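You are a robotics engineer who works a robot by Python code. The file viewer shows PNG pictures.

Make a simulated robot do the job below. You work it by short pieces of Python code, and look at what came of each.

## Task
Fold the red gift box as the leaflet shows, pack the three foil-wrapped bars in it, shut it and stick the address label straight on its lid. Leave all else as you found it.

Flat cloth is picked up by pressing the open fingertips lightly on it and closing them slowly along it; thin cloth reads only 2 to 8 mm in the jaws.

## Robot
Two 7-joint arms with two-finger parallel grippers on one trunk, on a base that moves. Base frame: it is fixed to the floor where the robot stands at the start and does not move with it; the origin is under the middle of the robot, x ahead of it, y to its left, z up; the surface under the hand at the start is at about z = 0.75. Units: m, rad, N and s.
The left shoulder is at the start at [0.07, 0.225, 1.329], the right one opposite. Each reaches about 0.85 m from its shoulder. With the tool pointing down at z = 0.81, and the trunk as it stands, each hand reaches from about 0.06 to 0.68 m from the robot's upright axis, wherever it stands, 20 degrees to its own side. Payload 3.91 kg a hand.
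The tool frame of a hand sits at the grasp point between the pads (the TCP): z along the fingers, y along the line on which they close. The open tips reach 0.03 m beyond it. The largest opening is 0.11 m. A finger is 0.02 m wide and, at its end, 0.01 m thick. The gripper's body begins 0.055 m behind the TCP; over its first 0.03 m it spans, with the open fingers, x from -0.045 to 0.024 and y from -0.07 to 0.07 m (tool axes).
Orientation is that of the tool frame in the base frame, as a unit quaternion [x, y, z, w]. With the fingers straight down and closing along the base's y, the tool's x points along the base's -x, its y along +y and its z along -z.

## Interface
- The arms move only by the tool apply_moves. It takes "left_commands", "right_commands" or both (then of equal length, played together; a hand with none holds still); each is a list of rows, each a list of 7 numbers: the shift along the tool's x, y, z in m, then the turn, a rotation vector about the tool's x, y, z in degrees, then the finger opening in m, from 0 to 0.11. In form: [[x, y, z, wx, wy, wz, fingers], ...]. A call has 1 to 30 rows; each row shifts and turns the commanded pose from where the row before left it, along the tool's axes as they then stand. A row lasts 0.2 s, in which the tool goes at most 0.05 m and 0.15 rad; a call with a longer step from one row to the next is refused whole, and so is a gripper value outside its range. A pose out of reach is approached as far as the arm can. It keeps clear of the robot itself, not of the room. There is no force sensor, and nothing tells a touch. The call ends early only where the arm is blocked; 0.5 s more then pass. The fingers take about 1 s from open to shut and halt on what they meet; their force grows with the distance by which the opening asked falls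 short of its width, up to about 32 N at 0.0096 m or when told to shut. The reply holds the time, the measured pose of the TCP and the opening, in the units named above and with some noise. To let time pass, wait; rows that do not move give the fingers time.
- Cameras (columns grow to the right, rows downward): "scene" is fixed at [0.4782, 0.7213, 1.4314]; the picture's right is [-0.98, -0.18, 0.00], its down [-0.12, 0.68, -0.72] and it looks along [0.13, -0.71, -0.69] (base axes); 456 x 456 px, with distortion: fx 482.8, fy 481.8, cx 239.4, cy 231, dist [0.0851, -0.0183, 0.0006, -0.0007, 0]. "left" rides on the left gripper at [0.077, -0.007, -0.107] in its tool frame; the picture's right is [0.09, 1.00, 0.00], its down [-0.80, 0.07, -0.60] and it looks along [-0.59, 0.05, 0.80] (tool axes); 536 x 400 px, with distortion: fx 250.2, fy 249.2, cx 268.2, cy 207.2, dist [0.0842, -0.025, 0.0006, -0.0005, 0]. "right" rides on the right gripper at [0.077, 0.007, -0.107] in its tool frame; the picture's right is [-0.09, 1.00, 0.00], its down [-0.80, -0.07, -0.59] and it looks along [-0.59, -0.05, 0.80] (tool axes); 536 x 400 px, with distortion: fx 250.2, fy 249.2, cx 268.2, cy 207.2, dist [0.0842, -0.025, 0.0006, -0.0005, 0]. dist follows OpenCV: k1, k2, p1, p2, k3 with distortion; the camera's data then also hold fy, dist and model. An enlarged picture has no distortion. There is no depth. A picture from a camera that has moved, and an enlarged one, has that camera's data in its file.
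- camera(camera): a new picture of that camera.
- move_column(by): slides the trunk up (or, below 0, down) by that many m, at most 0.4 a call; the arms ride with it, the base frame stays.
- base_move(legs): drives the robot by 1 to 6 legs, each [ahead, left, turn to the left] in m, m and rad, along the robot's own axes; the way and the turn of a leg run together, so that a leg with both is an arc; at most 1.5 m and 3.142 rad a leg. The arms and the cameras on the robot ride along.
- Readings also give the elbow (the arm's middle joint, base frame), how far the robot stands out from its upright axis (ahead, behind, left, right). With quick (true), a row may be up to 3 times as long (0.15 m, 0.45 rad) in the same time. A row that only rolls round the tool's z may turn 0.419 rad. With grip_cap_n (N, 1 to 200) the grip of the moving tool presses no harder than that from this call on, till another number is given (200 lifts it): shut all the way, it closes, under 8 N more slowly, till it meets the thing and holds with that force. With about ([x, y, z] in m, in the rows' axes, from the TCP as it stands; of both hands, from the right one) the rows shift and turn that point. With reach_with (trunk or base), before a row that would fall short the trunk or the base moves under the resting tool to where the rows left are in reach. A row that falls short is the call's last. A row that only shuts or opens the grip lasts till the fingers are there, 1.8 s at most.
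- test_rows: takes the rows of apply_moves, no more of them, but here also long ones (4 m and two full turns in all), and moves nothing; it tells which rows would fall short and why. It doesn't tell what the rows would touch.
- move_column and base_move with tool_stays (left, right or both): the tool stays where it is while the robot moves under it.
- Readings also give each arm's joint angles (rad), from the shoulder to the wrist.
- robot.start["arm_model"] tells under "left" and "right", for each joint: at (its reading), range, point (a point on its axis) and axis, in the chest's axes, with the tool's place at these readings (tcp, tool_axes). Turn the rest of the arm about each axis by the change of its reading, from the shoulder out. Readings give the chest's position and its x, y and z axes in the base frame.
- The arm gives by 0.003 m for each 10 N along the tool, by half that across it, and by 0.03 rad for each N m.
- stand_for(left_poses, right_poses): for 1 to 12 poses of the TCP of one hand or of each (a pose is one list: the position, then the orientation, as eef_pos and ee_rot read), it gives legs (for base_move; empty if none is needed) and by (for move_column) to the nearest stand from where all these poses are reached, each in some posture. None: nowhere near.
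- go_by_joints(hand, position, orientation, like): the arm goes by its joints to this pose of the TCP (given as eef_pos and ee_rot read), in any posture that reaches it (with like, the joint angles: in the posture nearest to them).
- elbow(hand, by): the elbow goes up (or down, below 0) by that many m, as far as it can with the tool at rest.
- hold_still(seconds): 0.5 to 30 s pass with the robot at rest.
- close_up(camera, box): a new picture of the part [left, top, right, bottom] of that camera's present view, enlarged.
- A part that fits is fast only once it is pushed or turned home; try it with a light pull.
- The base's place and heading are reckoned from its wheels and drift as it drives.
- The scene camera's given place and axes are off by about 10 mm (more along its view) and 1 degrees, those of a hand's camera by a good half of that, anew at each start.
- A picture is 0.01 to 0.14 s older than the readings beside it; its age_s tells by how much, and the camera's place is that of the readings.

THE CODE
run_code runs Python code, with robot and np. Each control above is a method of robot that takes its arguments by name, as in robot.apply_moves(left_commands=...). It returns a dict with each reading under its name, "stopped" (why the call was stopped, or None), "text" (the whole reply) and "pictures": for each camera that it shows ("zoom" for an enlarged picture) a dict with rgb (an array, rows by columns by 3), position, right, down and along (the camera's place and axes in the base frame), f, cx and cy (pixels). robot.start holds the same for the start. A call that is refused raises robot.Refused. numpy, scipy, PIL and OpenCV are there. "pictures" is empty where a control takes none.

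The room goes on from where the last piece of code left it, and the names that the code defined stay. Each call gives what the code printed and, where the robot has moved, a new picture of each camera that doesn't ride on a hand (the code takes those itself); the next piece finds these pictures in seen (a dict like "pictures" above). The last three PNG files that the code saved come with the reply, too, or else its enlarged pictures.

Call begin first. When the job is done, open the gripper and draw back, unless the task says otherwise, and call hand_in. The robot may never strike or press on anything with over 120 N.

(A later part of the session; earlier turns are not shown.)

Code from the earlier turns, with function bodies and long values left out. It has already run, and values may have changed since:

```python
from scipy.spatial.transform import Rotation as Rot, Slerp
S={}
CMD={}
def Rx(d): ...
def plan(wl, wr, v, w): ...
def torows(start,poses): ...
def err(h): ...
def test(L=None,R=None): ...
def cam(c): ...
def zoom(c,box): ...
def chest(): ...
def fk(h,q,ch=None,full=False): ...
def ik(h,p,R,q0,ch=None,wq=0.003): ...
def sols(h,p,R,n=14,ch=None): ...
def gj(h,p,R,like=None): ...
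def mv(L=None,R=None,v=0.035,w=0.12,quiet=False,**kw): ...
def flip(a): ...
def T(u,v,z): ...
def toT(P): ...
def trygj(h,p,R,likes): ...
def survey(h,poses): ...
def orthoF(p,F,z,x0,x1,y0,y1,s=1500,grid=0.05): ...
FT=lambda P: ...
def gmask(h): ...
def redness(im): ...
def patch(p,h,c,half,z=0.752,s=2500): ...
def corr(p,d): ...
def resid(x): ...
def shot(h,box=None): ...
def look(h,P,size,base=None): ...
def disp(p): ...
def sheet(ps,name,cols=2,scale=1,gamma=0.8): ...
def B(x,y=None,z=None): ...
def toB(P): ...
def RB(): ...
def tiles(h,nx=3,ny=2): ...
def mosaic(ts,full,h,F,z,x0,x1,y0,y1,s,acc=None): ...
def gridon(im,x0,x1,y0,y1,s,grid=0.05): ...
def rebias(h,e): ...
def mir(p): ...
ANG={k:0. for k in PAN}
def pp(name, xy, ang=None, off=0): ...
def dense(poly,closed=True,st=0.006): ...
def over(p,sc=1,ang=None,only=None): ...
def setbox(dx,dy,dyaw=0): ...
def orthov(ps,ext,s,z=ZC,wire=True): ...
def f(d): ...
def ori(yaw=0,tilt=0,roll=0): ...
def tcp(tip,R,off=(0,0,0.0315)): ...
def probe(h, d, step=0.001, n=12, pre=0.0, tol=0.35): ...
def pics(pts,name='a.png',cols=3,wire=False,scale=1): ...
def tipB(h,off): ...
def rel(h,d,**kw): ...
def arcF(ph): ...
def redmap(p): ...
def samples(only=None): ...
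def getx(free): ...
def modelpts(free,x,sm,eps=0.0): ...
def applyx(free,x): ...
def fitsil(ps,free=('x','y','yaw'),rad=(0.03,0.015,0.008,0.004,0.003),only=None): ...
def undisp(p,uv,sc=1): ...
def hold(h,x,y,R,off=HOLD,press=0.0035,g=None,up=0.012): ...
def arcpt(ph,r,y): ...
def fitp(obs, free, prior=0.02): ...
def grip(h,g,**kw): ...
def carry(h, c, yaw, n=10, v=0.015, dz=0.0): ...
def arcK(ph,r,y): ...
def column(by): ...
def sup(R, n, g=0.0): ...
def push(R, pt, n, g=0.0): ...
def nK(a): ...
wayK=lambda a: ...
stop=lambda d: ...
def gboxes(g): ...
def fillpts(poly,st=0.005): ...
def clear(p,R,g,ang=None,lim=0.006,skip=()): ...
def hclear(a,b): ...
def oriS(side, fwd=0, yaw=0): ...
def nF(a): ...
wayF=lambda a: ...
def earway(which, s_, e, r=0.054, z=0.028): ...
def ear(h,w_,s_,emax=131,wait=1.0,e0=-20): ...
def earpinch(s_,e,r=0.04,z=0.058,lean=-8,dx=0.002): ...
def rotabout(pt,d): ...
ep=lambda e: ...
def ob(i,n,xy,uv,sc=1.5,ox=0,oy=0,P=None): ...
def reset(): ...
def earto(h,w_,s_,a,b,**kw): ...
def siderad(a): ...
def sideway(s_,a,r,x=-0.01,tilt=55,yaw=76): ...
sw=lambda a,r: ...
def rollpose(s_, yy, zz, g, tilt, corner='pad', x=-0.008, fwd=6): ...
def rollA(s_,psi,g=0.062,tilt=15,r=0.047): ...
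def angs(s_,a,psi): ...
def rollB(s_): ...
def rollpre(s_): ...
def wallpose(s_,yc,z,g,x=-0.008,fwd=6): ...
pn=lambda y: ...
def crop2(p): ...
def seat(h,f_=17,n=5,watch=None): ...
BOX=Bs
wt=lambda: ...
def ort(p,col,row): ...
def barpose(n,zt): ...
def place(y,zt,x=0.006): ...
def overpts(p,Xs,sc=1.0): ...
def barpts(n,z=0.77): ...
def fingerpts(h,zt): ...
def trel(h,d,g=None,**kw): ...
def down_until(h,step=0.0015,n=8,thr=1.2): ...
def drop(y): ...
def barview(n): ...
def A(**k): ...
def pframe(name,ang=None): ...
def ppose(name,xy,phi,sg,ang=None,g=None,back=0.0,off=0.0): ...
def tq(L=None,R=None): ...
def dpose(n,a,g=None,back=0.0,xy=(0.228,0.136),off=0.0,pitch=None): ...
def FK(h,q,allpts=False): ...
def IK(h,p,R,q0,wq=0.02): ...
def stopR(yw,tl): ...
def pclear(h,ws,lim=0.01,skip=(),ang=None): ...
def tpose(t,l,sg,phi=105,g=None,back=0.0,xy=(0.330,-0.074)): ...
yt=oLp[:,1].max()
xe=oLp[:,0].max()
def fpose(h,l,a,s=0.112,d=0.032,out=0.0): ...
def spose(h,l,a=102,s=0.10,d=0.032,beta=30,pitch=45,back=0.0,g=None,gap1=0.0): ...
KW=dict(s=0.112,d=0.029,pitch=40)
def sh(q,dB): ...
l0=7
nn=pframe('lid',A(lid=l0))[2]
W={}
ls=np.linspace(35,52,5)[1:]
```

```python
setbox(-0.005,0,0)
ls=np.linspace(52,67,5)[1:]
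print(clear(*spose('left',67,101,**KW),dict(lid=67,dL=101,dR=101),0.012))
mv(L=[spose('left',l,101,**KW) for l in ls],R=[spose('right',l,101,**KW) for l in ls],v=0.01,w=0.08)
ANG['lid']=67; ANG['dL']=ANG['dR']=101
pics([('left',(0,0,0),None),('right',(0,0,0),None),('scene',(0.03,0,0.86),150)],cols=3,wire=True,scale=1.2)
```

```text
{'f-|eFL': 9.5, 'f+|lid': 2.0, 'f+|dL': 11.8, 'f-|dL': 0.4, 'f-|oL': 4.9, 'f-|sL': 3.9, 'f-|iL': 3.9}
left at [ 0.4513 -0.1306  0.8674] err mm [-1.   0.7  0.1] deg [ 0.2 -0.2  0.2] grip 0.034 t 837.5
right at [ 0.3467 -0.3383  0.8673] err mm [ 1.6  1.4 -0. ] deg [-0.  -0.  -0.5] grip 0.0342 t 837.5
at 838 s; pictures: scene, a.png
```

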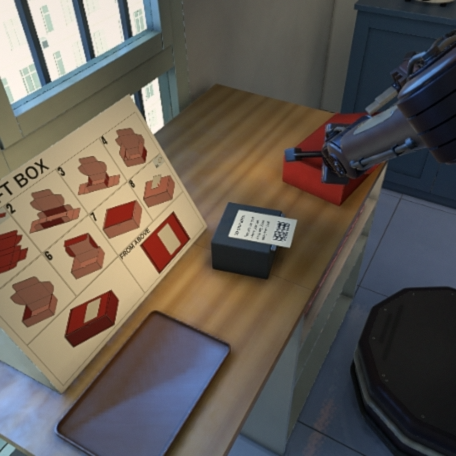

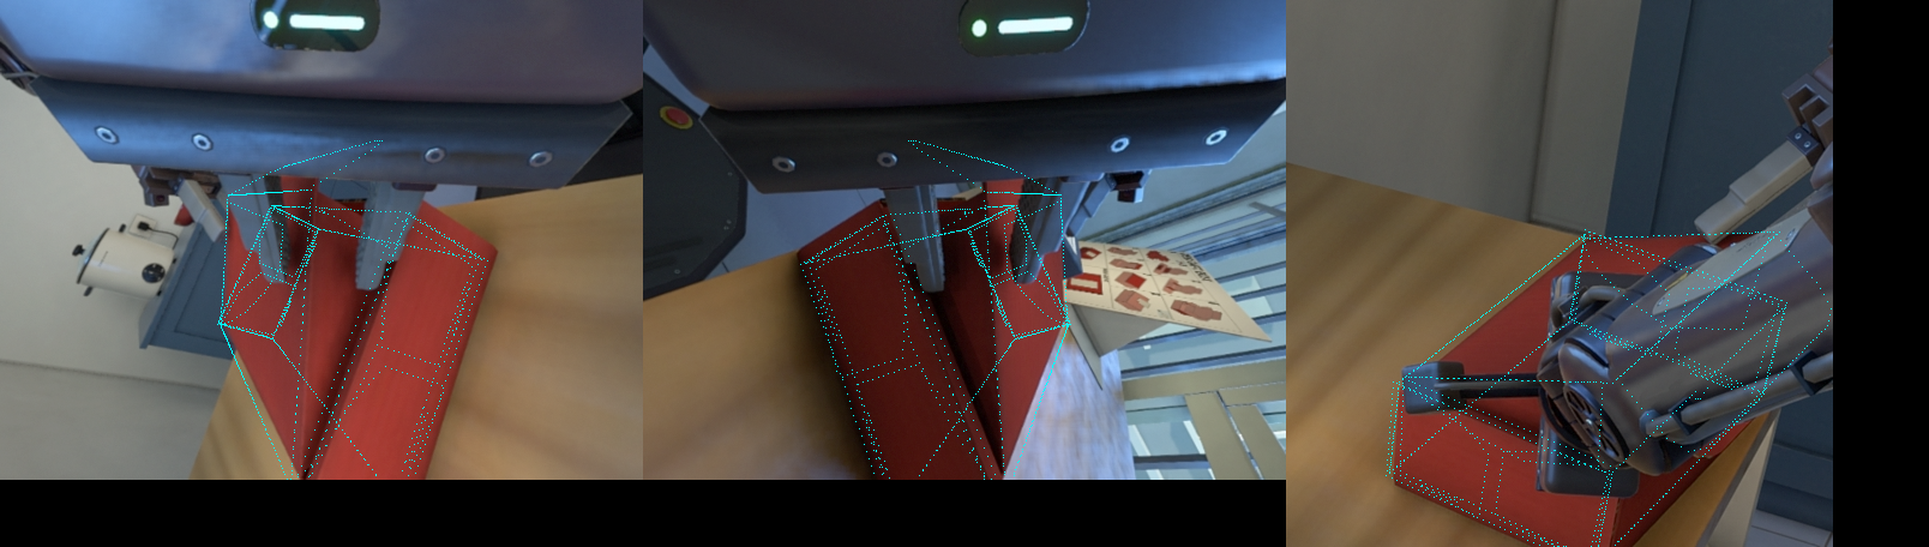

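```python
for h in ('left','right'): print(h,S[h+'_joint angles'])
ql=sh(tuple(CMD['left']),np.array([0,0.008,0])); qr=sh(tuple(CMD['right']),np.array([0,-0.008,0]))
mv(L=ql,R=qr,v=0.003)
ANG['dL']=ANG['dR']=90
VR2=(B((0.0,-0.19,0.93)),ori(90,40),0.07)
wr=[sh(qr,np.array([0,-0.006,0.004])),sh(qr,np.array([0,-0.045,0.02])),VR2]
print(pclear('right',wr,0.006),tq(R=wr))
mv(R=wr[:2],v=0.01,quiet=True); mv(R=wr[2])
pics([('left',(0,0,0),None),('right',(0,0,0),None)],cols=2,wire=False,scale=1.8)
```

```text
left [1.014, 1.103, -1.934, 1.888, -0.003, 0.084, -0.717]
right [0.675, 1.152, -1.834, 2.079, 0.365, -0.3, -0.763]
left at [ 0.4553 -0.1246  0.8682] err mm [-0.6 -0.4  0.9] deg [-0.1  0.1  0. ] grip 0.0339 t 838.5
right at [ 0.3427 -0.3464  0.867 ] err mm [ 1.3  0.4 -0.3] deg [ 0.2  0.  -0.4] grip 0.0338 t 838.5
{'f-|lid': 4.6} every row is in reach
right at [ 0.3505 -0.4245  0.9309] err mm [-0.2 -0.   0.9] deg [ 0.3 -0.3 -0.5] grip 0.0693 t 842.6
at 843 s; pictures: scene, a.png
```

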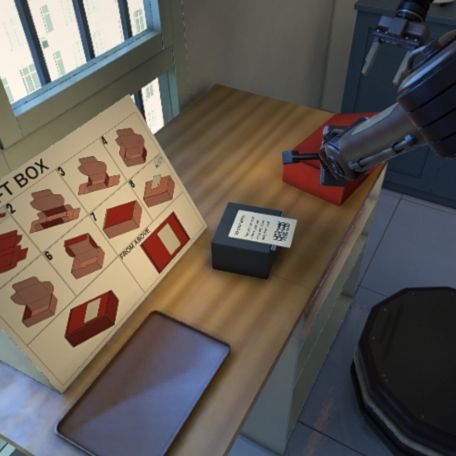

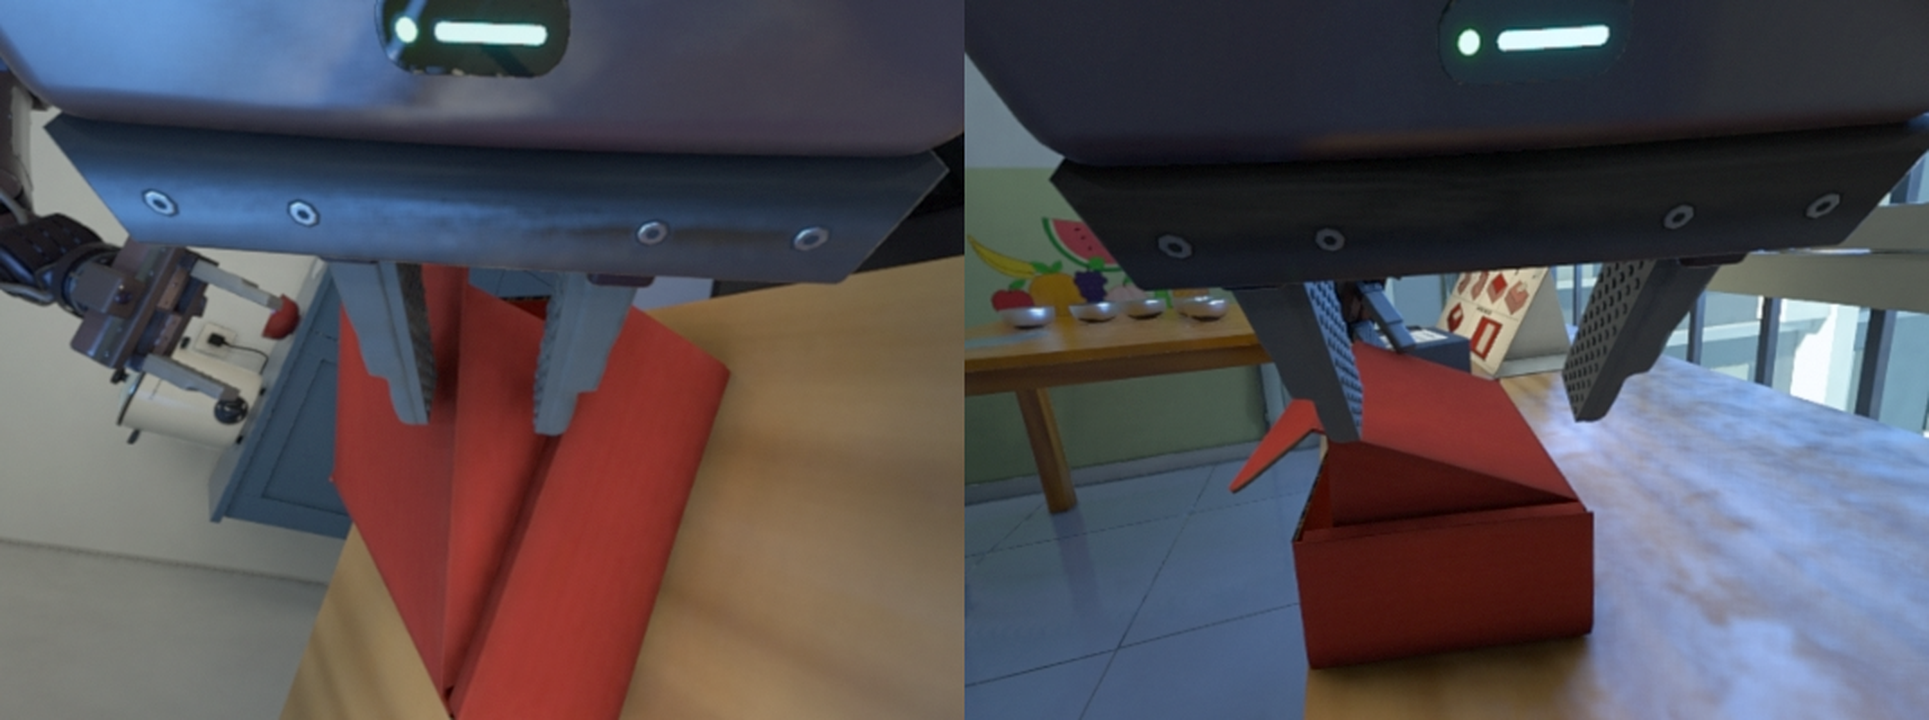

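```python
o=[ob(0,n,xy,uv,1.8) for n,xy,uv in [('base',(-0.0742,0.1164),(729,372)),('lid',(0.1439,-0.1048),(333,481)),('lid',(0.1439,0.1048),(445,688))]]
o+=[ob(1,n,xy,uv,1.8,965) for n,xy,uv in [('oR',(xe,-yt),(1592,513)),('oR',(-xe,-yt),(1294,544)),('base',(0.0742,-0.1164),(1592,632)),('base',(-0.0742,-0.1164),(1312,667)),('lid',(0.1439,-0.1048),(1577,502)),('lid',(0.1439,0.1048),(1497,380)),('tuck',(0.3511,-0.08),(1233,490)),('tuck',(0.2883,-0.0999),(1315,431))]]
fitp(o,['x','y','yaw','K','lid','tuck'])
print(BOX,toT(np.r_[BOX['c'],0]),toT(B((-0.0742,-0.1164,0.75))))
sheet([over(p) for p in PP],'a.png',cols=2,scale=1.6)
```

```text
fitp {'x': -7.8, 'y': 2.4, 'yaw': 0.3, 'K': 92.6, 'lid': 66.9, 'tuck': 57.4} res [-0.3  2.8 -1.2  2.9  0.9 -0.2 -0.6  0.9 -1.2  1.6 -1.3 -0.3  0.2  0.6 -1.3  0.  -2.3 -0.9 -0.5  0.6  1.5 -0.3]
{'c': array([ 0.4318, -0.2499]), 'yaw': np.float64(-26.903192640642754)} [ 0.484  -0.1211  0.    ] [ 0.3891 -0.2214  0.75  ]
at 843 s; pictures: a.png
```

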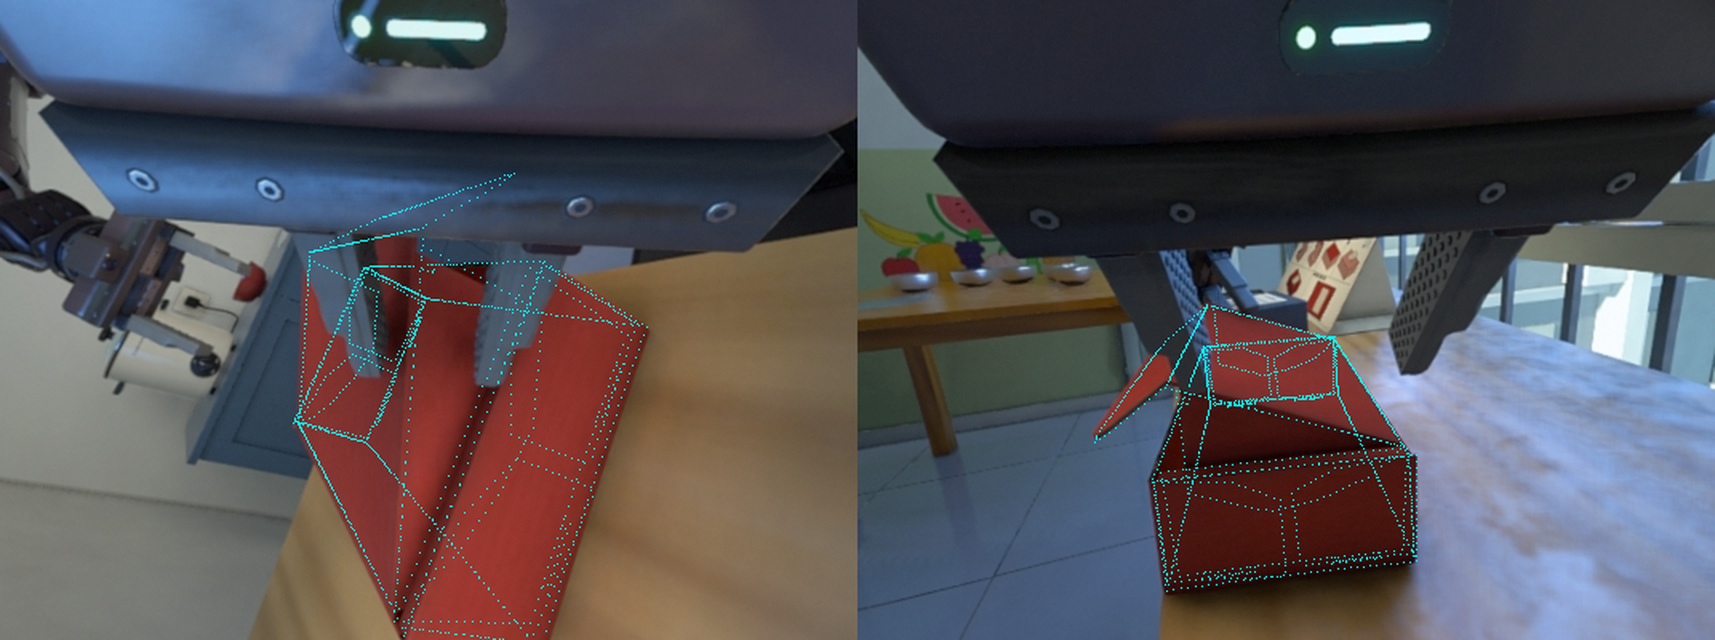

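```python
def lidang(e): return 180-ANG['K']-e
def rpose(e,y=-0.01,lam=15,G=0.089,gapA=0.0008,up=0.0):
    H=pp('lid',[(0.1439,0)],A(lid=lidang(e)))[0]; er=np.radians(e)
    Ap=H+[0.0018+gapA,y,-0.014]; u=np.array([-np.cos(er),0,np.sin(er)]); B0=H+[0,y,0]+(0.0012+up)*np.array([np.sin(er),0,np.cos(er)])
    dv=B0-Ap; b=dv@u; s=-b+np.sqrt(b*b-dv@dv+G*G); Bp=B0+s*u
    cl=(Ap-Bp)/G; z0=np.array([cl[2],0,-cl[0]]); Y=np.array([0,1.,0]); l=np.radians(lam)
    z=np.cos(l)*z0+np.sin(l)*Y; x=-np.cos(l)*Y+np.sin(l)*z0
    R=RB()*Rot.from_matrix(np.c_[x,np.cross(z,x),z])
    return (tcp((Ap+Bp)/2,R,(0.009,0,0.031)),R,G)
RTK=ori(0,20)
def kpose(e,t,d=0.032,out=0.0,g=0.06):
    P=pp('tuck',[(0.2883+d,0.0)],A(lid=lidang(e),tuck=t),off=-0.0012-out)[0]
    return (tcp(P,RTK,(-0.009,0,0.0305)),RTK,g)
e0=180-ANG['K']-ANG['lid']; print(e0)
q=rpose(e0,gapA=0.008,up=0.006)
wr=[sh(q,np.array([0.02,-0.03,0.06])),q,rpose(e0),rpose(33),rpose(19),rpose(0)]
print(pclear('right',wr[:2],0.01),tq(R=wr),hclear(q,tuple(CMD['left'])))
for e in (33,19,0): print(e,clear(*rpose(e),dict(lid=lidang(e)),0.006))
for e,t in [(33,57),(33,80),(33,110),(19,110)]:
    print(e,t,clear(*kpose(e,t),dict(lid=lidang(e),tuck=t),0.012),hclear(kpose(e,t),rpose(e)),np.round(pp('tuck',[(0.3511,0)],A(lid=lidang(e),tuck=t))[0],4))
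print(pp('F',[(-0.1444,0.05)]))
print(tq(L=[sh(tuple(CMD['left']),np.array([0,0.04,0.05])),kpose(33,57,out=0.05),kpose(33,57),kpose(33,110),kpose(19,110)]))
```

```text
20.541955341009455
{'f-|K': 8.8, 'f+|lid': 6.7} every row is in reach (0.077, 'f+|f+')
33 {'f-|K': 1.7, 'f+|lid': 0.9}
19 {'f-|K': 1.8, 'f+|lid': 1.2}
0 {'f-|K': 2.0, 'f+|lid': 0.7, 'f-|lid': 5.0}
33 57 {'f+|tuck': 0.4, 'f-|tuck': 0.4} (0.08, 'f-|f+') [-0.1074  0.      0.8743]
33 80 {'f+|tuck': 1.3, 'f-|tuck': 1.3} (0.072, 'f-|f+') [-0.0929  0.      0.8539]
33 110 {'f+|tuck': 1.1, 'f-|tuck': 1.1} (0.058, 'f-|f+') [-0.0642  0.      0.8386]
19 110 {'f+|F': 9.6, 'f-|F': 9.6, 'f+|lid': 10.6, 'f-|lid': 10.6, 'f+|tuck': 0.8, 'f-|tuck': 0.8} (0.057, 'f-|f+') [-0.0644  0.      0.8054]
[[-0.0748  0.05    0.8217]]
every row is in reach
at 843 s; pictures: scene
```

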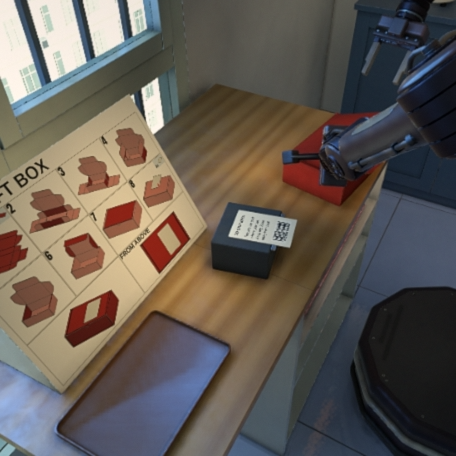

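```python
mv(R=wr[0],quiet=True); mv(R=wr[1],v=0.015,quiet=True); mv(R=wr[2],v=0.004)
pics([('left',(0,0,0),None),('right',(0,0,0),None),('scene',(0.03,0,0.86),150)],cols=3,wire=True,scale=1.2)
```

```text
right at [ 0.4747 -0.2824  0.859 ] err mm [ 2.  -1.4  2. ] deg [-0.   0.  -0.5] grip 0.0883 t 847.2
at 847 s; pictures: scene, a.png
```

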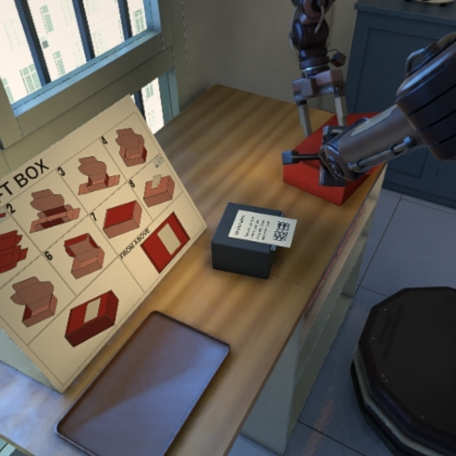

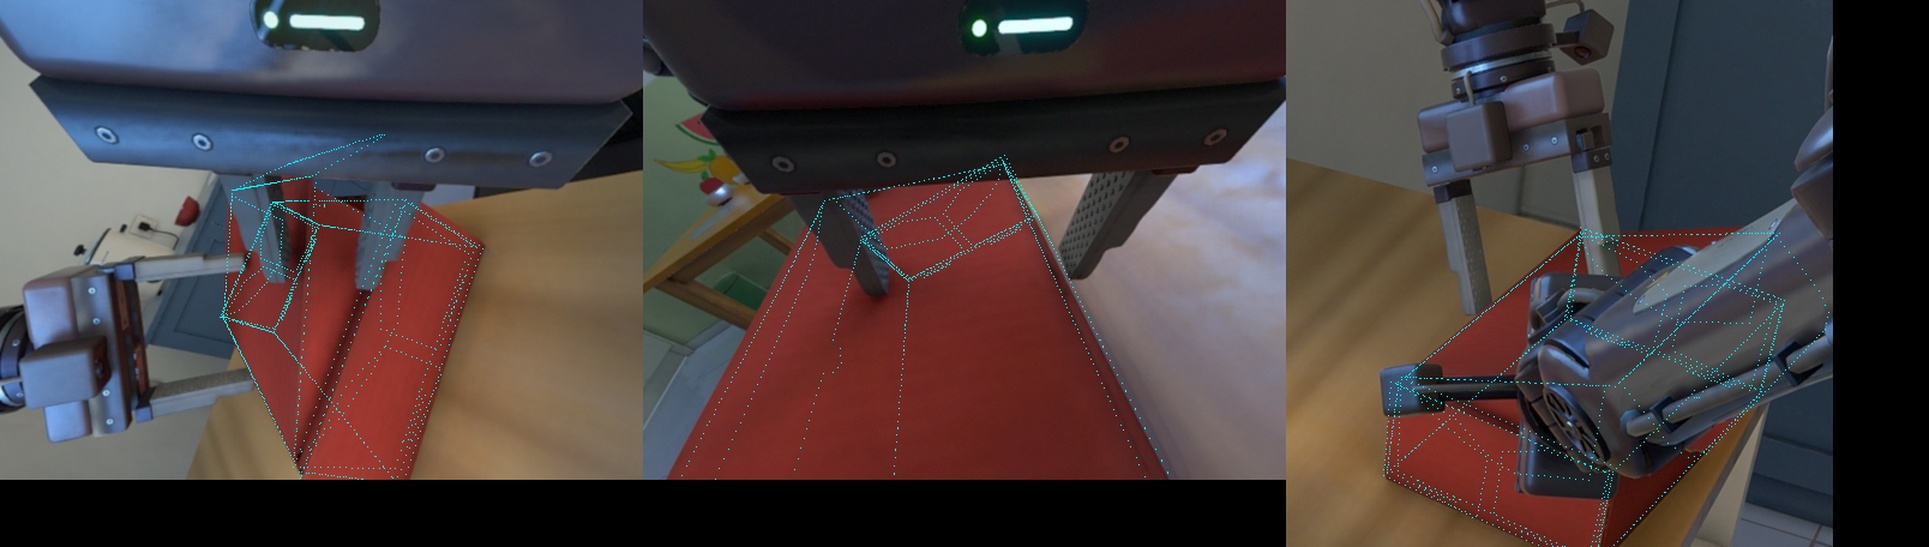

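```python
RO=np.array([-0.002,0,-0.0015])
def rp(e): return sh(rpose(e),RO)
mv(R=rp(e0),quiet=True)
wl=[sh(tuple(CMD['left']),np.array([0,0.008,0.005])),sh(tuple(CMD['left']),np.array([-0.005,0.05,0.04])),(B((-0.13,0.10,0.96)),ori(-20,25),0.06),kpose(33,57,out=0.04)]
print(pclear('left',wl,0.008),tq(L=wl),[hclear(q,rpose(25)) for q in wl])
mv(L=wl[:2],v=0.01,quiet=True)
mv(R=[rp(e) for e in np.linspace(e0,33,5)[1:]],v=0.005,w=0.05)
ANG['lid']=lidang(33)
mv(L=wl[2:])
pics([('left',(0,0,0),None),('right',(0,0,0),None),('scene',(0.0,0,0.86),150)],cols=3,wire=True,scale=1.2)
```

```text
{} left hand would fall short: row 4 (row 4: joint 5, 7 at its end (1 is at the shoulder); short by 0.041 m and 0.157 rad; another posture of the arm reaches the last pose; with reach_with the robot looks for a place from which the rows are in reach) [(0.084, 'f+|f+'), (0.134, 'f+|f+'), (0.143, 'f-|f+'), (0.103, 'f-|f+')]
right at [ 0.4815 -0.2866  0.8583] err mm [ 1.5 -1.9 -0.8] deg [-0.3 -0.4 -0.3] grip 0.0884 t 851.7
STOPPED None ['left hand out of reach, approached as far as the arm can: row 20 (row 20: joint 5, 7 at its end (1 is at the shoulder); short by 0.009 m and 0.035 rad)']
left err [11.9693 41.0496  4.1006] [-1.4432 -1.5286 -8.641 ]
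left at [ 0.3413 -0.1568  0.9541] err mm [0. 0. 0.] deg [0. 0. 0.] grip 0.0596 t 856.2
at 856 s; pictures: scene, a.png
```

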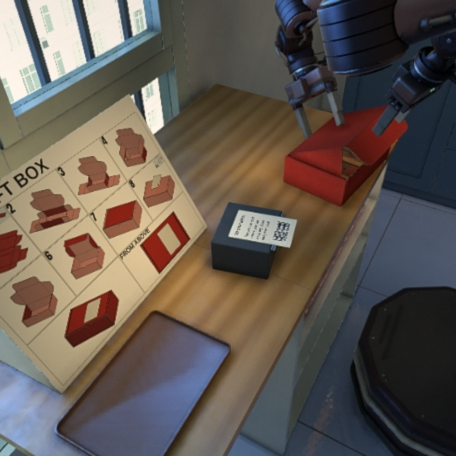

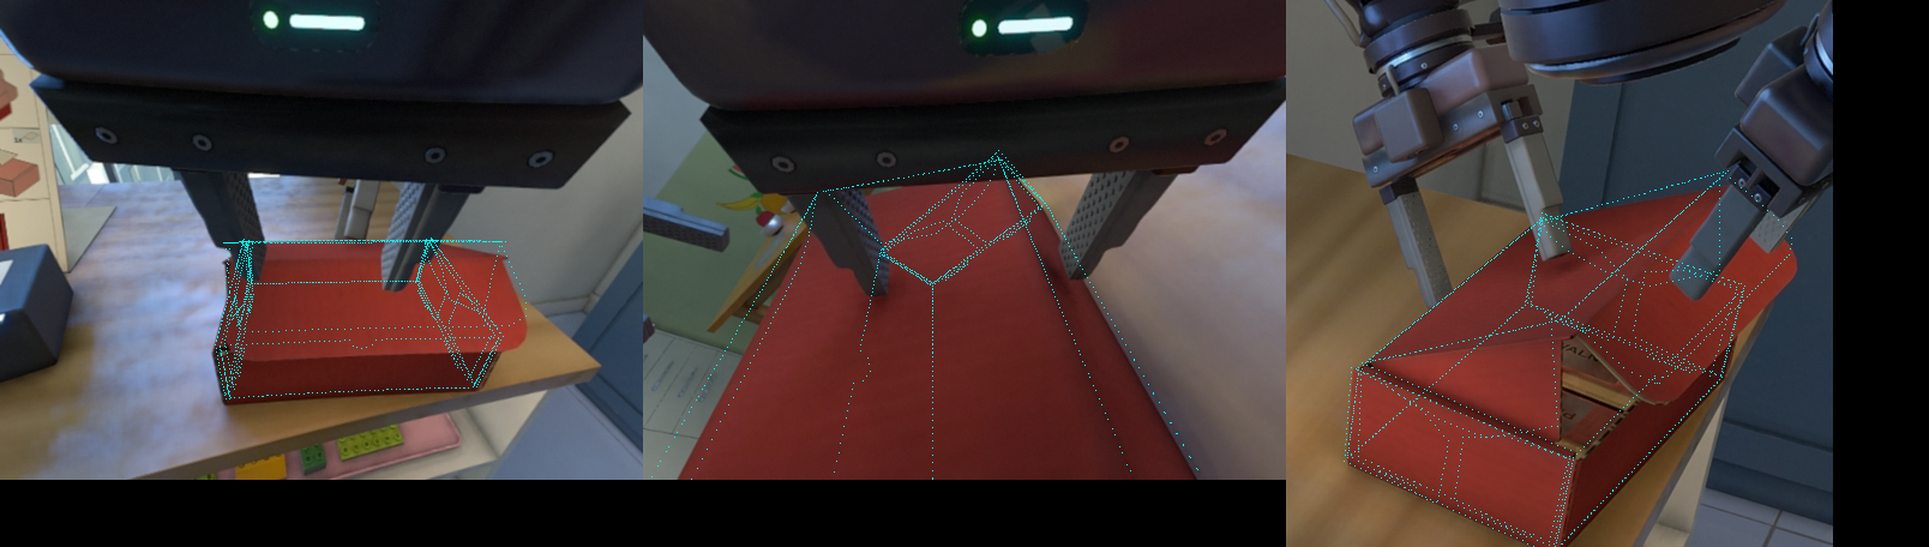

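```python
print(S['left_joint angles'],S['left_elbow'])
for e,t,out in [(29,57,0.03),(29,57,0),(29,107,0),(19,107,0)]:
    q=kpose(e,t,out=out)
    print(IK('left',q[0],q[1],S['left_joint angles']),IK('left',q[0],q[1],[0.95,0.5,-1.5,1.9,0.3,-1.5,1.6]))
pics([('left',(0,0,0),None),('scene',(0.0,0,0.84),130)],cols=2,wire=False,scale=1.8)
```

```text
[1.25, 0.529, -1.731, 2.332, -1.473, -0.808, 3.018] [0.4426, 0.1293, 1.2184]
(array([ 1.07,  0.45, -1.65,  2.15, -1.42, -0.88,  2.95]), 0.211) (array([ 0.13,  0.51, -1.16,  2.23,  0.28, -1.63,  0.76]), 0.001)
(array([ 1.04,  0.39, -1.67,  2.04, -1.42, -0.91,  2.95]), 0.083) (array([ 0.06,  0.47, -1.05,  2.15,  0.11, -1.55,  0.83]), 0.001)
(array([ 1.14,  0.33, -1.78,  1.95, -1.33, -0.85,  2.95]), 0.0) (array([ 0.04,  0.41, -0.96,  2.06, -0.04, -1.5 ,  0.88]), 0.001)
(array([ 1.11,  0.34, -1.83,  1.91, -1.22, -0.89,  2.88]), 0.0) (array([ 0.06,  0.44, -0.99,  2.01, -0.15, -1.44,  1.02]), 0.001)
at 856 s; pictures: a.png
```

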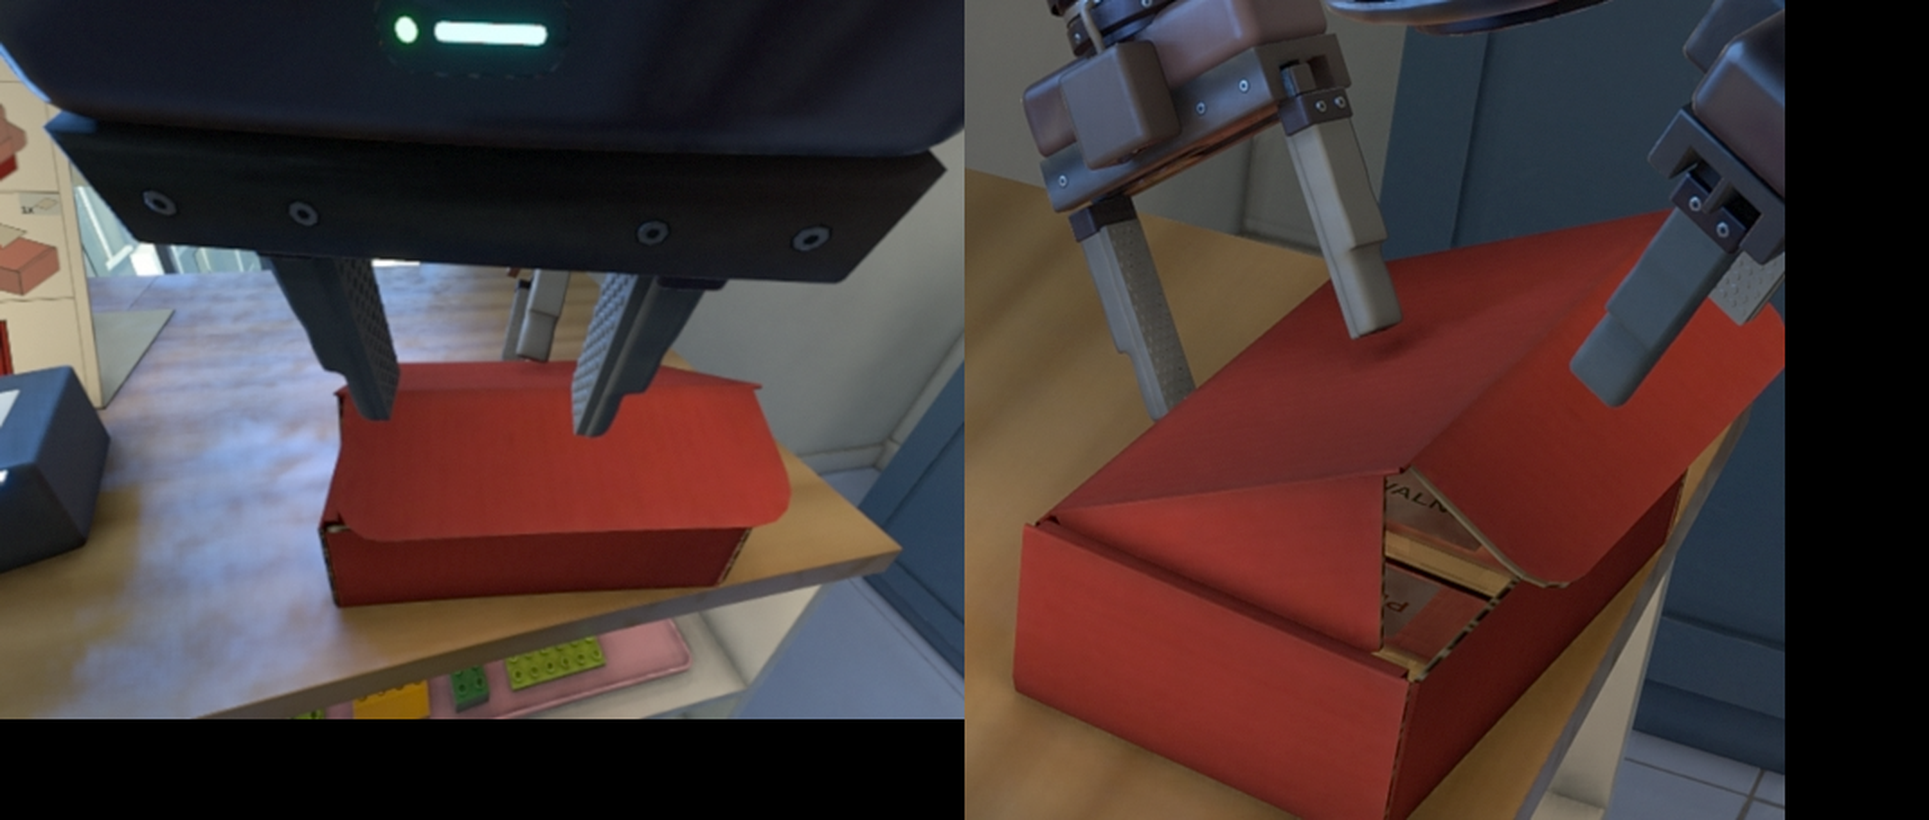

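```python
o=[ob(0,n,xy,uv,1.8) for n,xy,uv in [('base',(-0.0742,0.1164),(336,605)),('base',(-0.0742,-0.1164),(722,585)),('lid',(0.2883,-0.1048),(761,385)),('lid',(0.2883,0.1048),(335,391)),('oL',(-xe,yt),(320,528)),('tuck',(0.3511,0.08),(385,541)),('tuck',(0.3511,-0.08),(752,526))]]
o+=[ob(1,n,xy,uv,1.8,965) for n,xy,uv in [('lid',(0.2883,0.1048),(1403,468)),('lid',(0.1439,0.1048),(1053,517)),('oL',(xe,yt),(1024,526)),('oL',(-xe,yt),(1404,684)),('base',(0.0742,0.1164),(1014,688)),('tuck',(0.3511,0.08),(1565,587))]]
fitp(o,['x','y','yaw','K','lid','tuck'])
e1=180-ANG['K']-ANG['lid']; print('elev',e1)
tgt=[kpose(e1,57,out=0.03),kpose(e1,57),kpose(e1,107),kpose(19,107)]
for via in ([(B((-0.10,0.12,0.96)),ori(-35,30),0.06),(B((-0.09,0.08,0.96)),ori(-20,50),0.06),(B((-0.09,0.0,0.95)),ori(0,50),0.06)],
            [(B((-0.10,0.12,0.96)),ori(-35,30),0.06),(B((-0.08,0.08,0.96)),ori(-10,55),0.06),(B((-0.09,0.0,0.94)),ori(0,40),0.06)],
            [(B((-0.10,0.12,0.96)),ori(-35,30),0.06),(B((-0.11,0.0,0.94)),ori(-35,40),0.06),(B((-0.11,0.0,0.94)),ori(0,40),0.06)]):
    print(tq(L=via+tgt)[:200],pclear('left',via,0.02))
```

```text
fitp {'x': -2.9, 'y': -0.3, 'yaw': 0.2, 'K': 93.0, 'lid': 58.1, 'tuck': 64.2} res [ 0.4  1.1  1.3  0.4 -1.3 -0.3  0.3  0.1 -1.   3.2  1.9  3.2  0.3  1.6  0.6  2.8  0.3  0.5  2.5 -0.5  1.5 -0.2 -0.1  0.1  0.4  0.8]
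elev 28.932998755496385
left hand would fall short: row 4, 5, 6 (row 4: the arm would meet the robot's body; short by 0.033 m and 0.506 rad; another posture of the arm reaches the last pose; with reach_with the robot looks f {}
left hand would fall short: row 3, 4, 5, 6 (row 3: the arm would meet the robot's body; short by 0.016 m and 0.052 rad; another posture of the arm reaches the last pose; with reach_with the robot look {}
every row is in reach {}
at 856 s; pictures: scene
```

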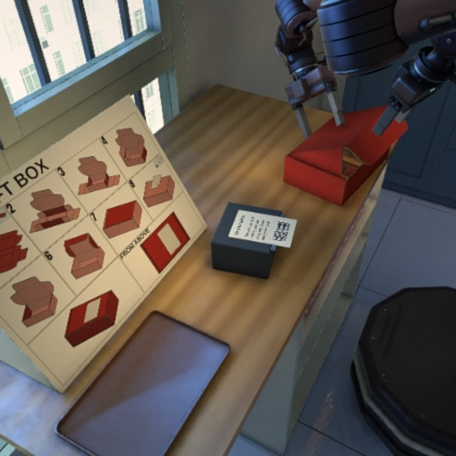

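```python
RO=np.array([0.0009,0,-0.0005])
via=[(B((-0.10,0.12,0.96)),ori(-35,30),0.06),(B((-0.11,0.0,0.94)),ori(-35,40),0.06),(B((-0.11,0.0,0.94)),ori(0,40),0.06)]
ok=mv(L=via+[kpose(e1,60,out=0.03)],w=0.1)
print(S['left_joint angles'],S['left_elbow'])
tgt=[kpose(e1,60,out=0.003),kpose(30,80),kpose(30,107),kpose(19,107)]
t=tq(L=tgt); print(t)
if ok and t.startswith('every'):
    mv(L=tgt[0],R=rp(30.5),v=0.008)
pics([('left',(0,0,0),None),('right',(0,0,0),None),('scene',(0.0,0,0.84),130)],cols=3,wire=True,scale=1.2)
```

```text
left at [ 0.3254 -0.1953  0.9272] err mm [1.9 0.3 0.4] deg [-0.   0.3  0.1] grip 0.0596 t 860.7
[0.134, 0.525, -1.183, 2.246, 0.288, -1.627, 0.777] [0.24, 0.1847, 1.0408]
every row is in reach
left at [ 0.3376 -0.2027  0.9035] err mm [ 1.6 -0.9 -0.1] deg [-0.2  0.1  0.1] grip 0.0596 t 862.5
right at [ 0.4794 -0.2846  0.8596] err mm [ 1.8 -0.9  0.1] deg [-0.1 -0.3 -0.6] grip 0.0884 t 862.5
at 863 s; pictures: scene, a.png
```

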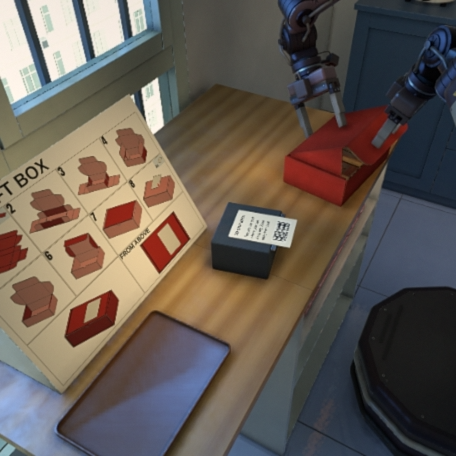

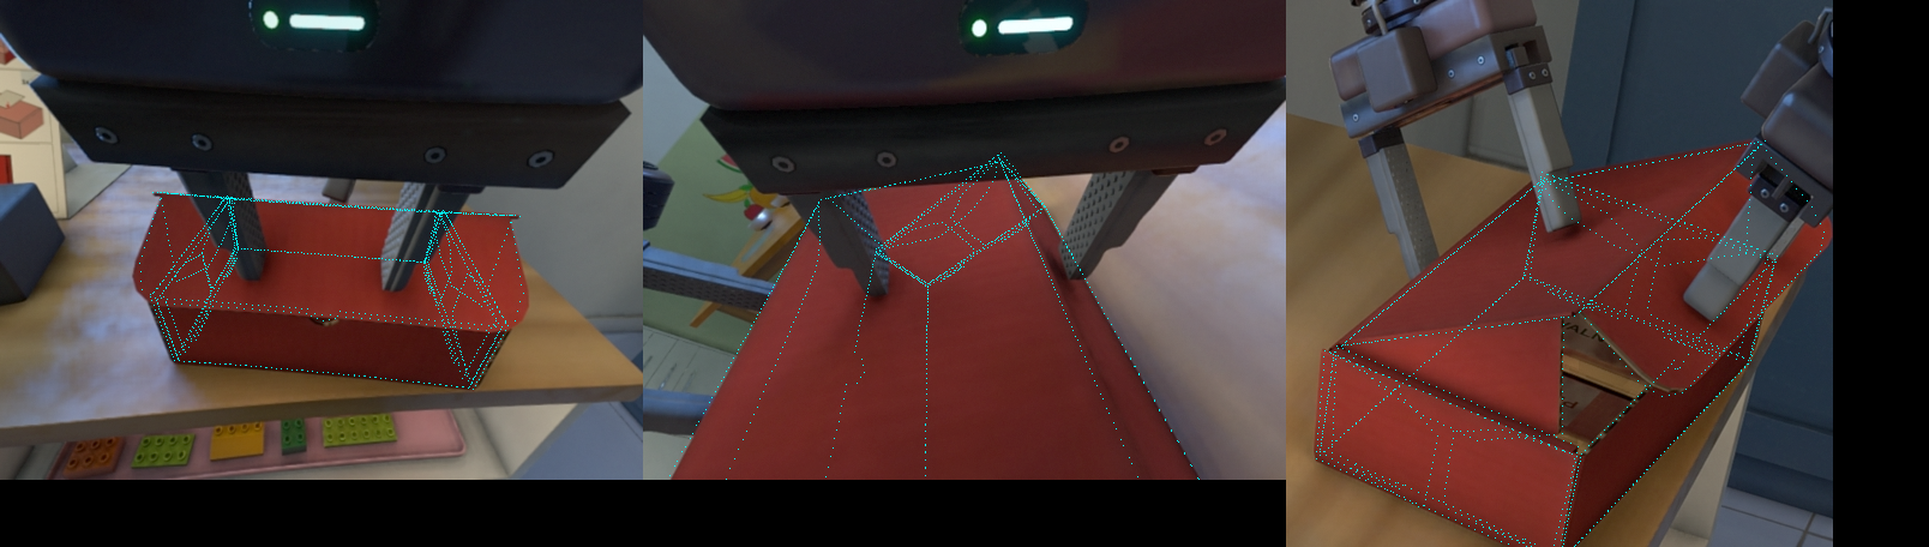

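```python
mv(L=[kpose(e,t) for e,t in [(29,66),(29.3,74),(29.6,82),(30,89),(30,95)]],v=0.004)
ANG['tuck']=95; ANG['lid']=lidang(29.5)
pics([('left',(0,0,0),None),('scene',(-0.04,0.05,0.84),80),('scene',(0.0,0,0.84),130)],cols=3,wire=True,scale=1.2)
```

```text
left at [ 0.35   -0.2103  0.8911] err mm [-0.5 -1.1  0.7] deg [0.1 0.4 0.1] grip 0.0596 t 864.4
at 864 s; pictures: scene, a.png
```

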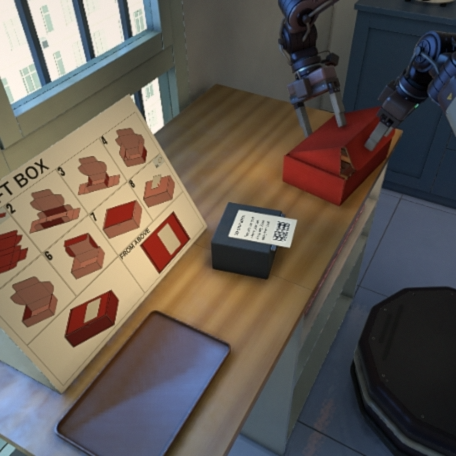

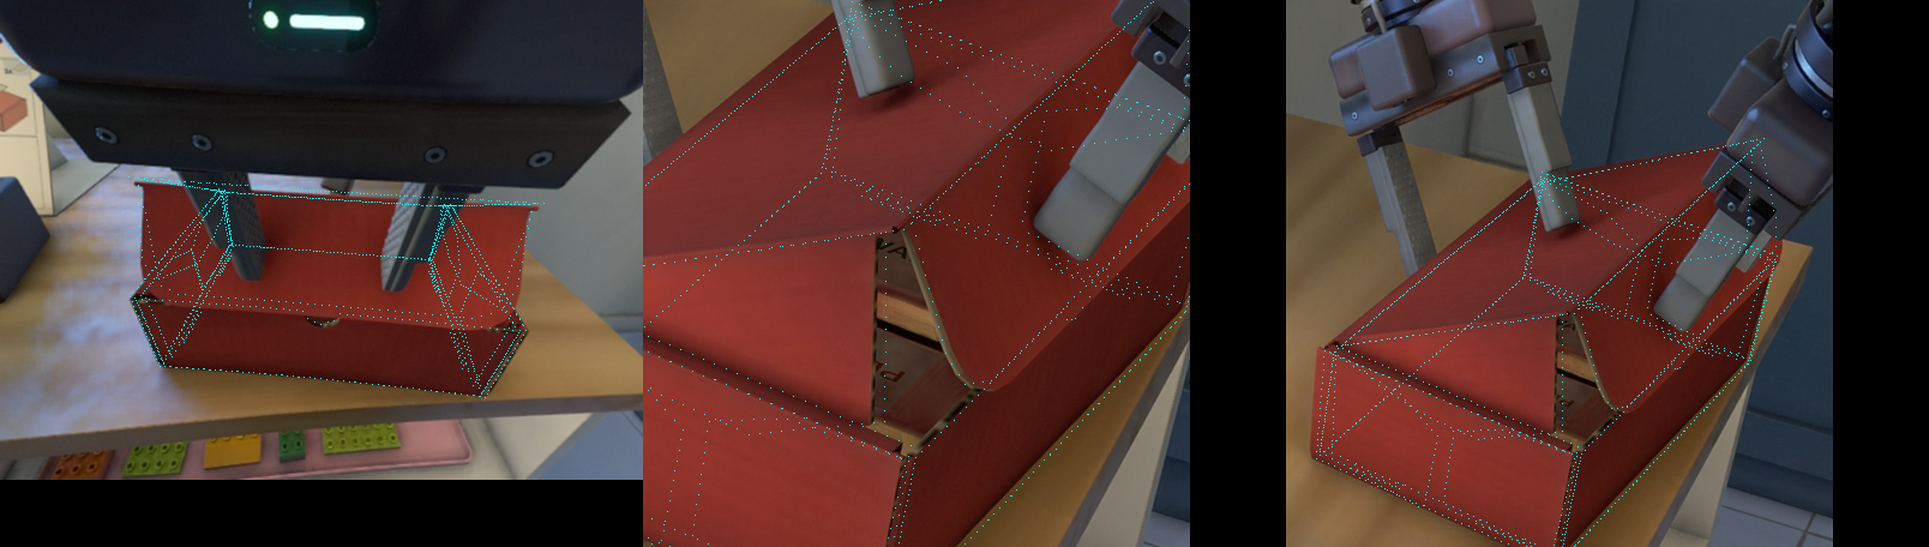

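```python
setbox(0.003,0,0); RO=RO-[0.003,0,0]
mv(L=[kpose(e,t) for e,t in [(30,95),(30,102),(30,108)]],v=0.004)
ANG['tuck']=107; ANG['lid']=lidang(29.5)
pics([('left',(0,0,0),None),('scene',(-0.04,0.05,0.84),80),('left',(-0.07,0,0.82),200)],cols=3,wire=False,scale=1.2)
sheet([over(p) for p in PP],'b.png',cols=3,scale=1.2)
```

```text
left at [ 0.3581 -0.2138  0.8879] err mm [-1.2 -0.2  0.1] deg [0.1 0.3 0.1] grip 0.0596 t 865.5
at 865 s; pictures: scene, a.png, b.png
```

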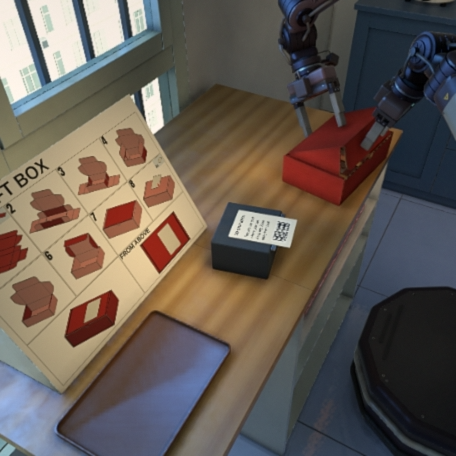

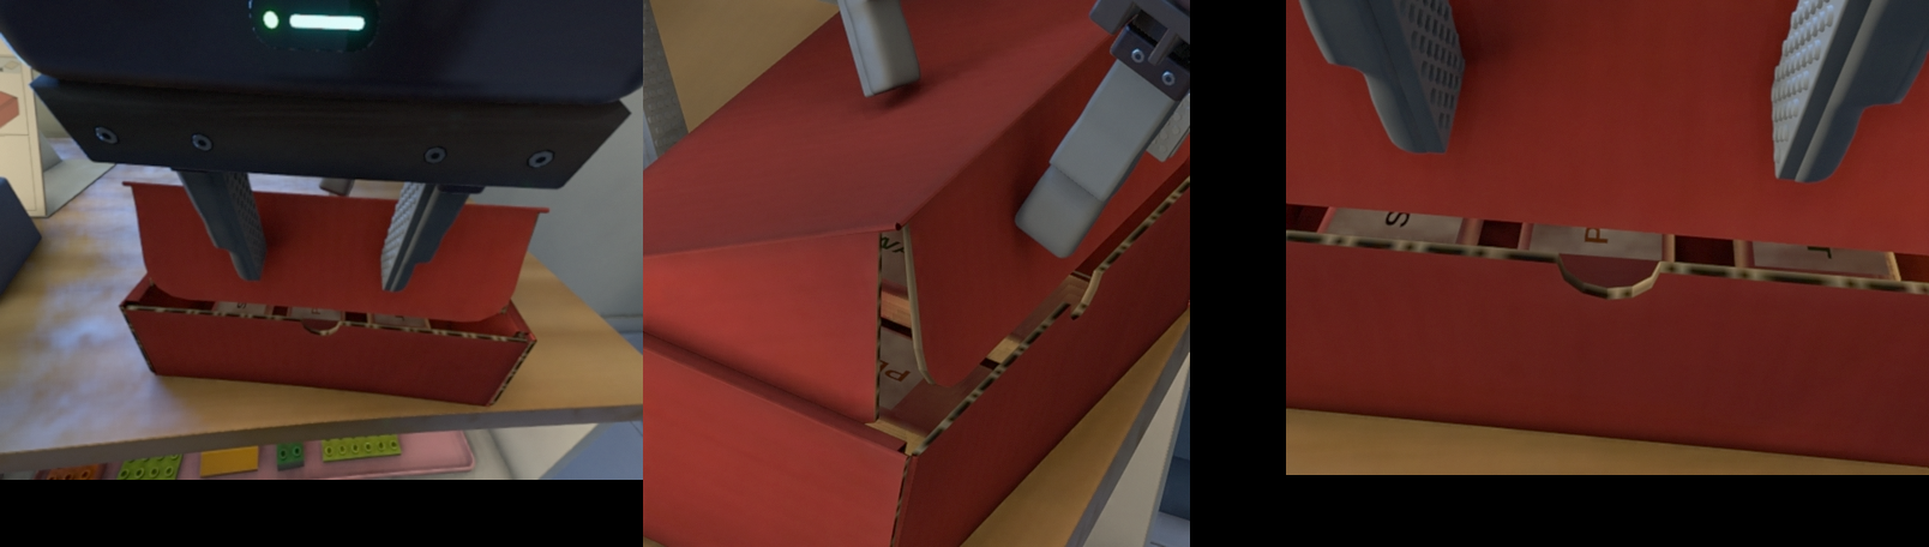

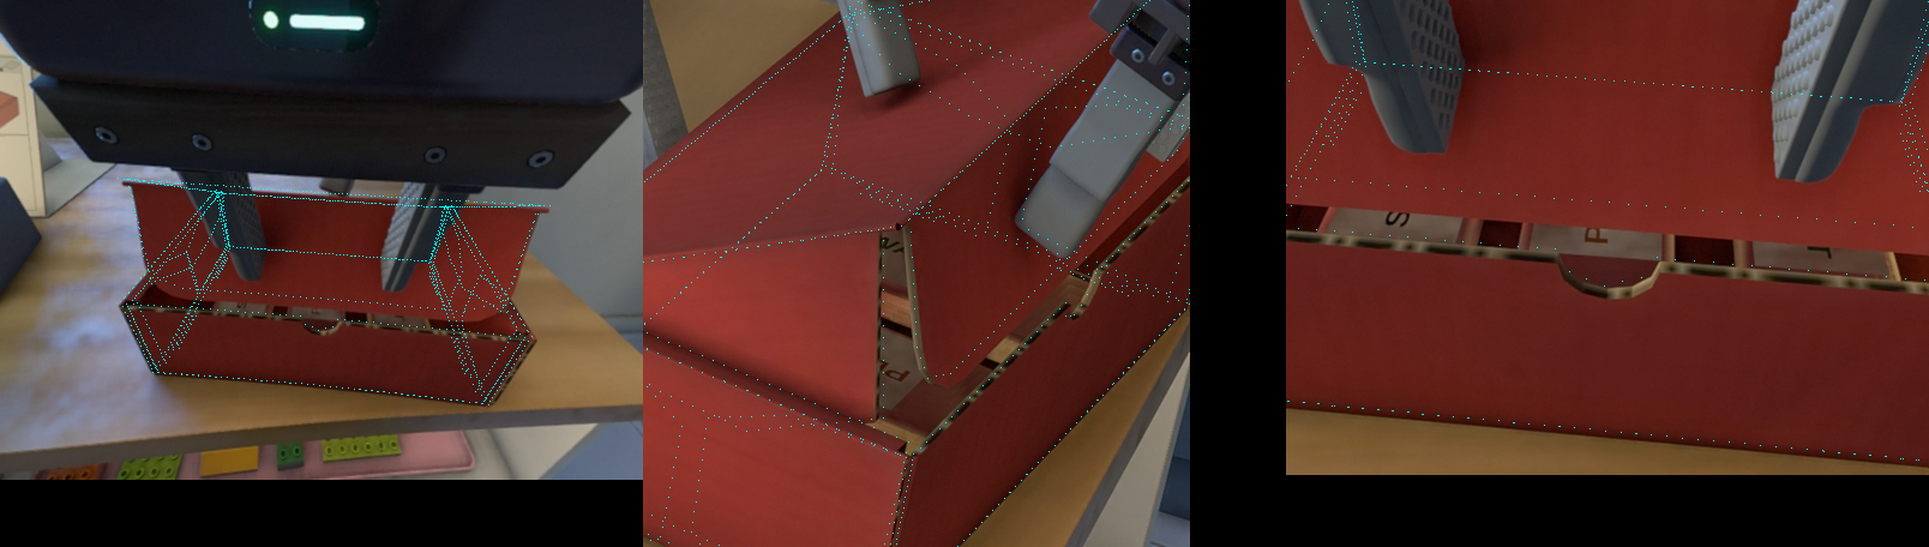

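```python
mv(L=kpose(29.5,112),v=0.003,quiet=True)
es=np.linspace(29,22,5)
mv(L=[kpose(e,112) for e in es],R=[rp(e) for e in es],v=0.005)
ANG['tuck']=109; ANG['lid']=lidang(22)
pics([('left',(0,0,0),None),('scene',(-0.04,0.05,0.84),80),('left',(-0.07,0,0.82),200)],cols=3,wire=True,scale=1.2)
```

```text
left at [ 0.3563 -0.2134  0.8681] err mm [-1.  -0.8 -0.7] deg [0.1 0.3 0.1] grip 0.0596 t 867.6
right at [ 0.4728 -0.2834  0.8588] err mm [ 1.3 -2.9  1.8] deg [-0.2 -0.2 -0.3] grip 0.0888 t 867.6
at 868 s; pictures: scene, a.png
```

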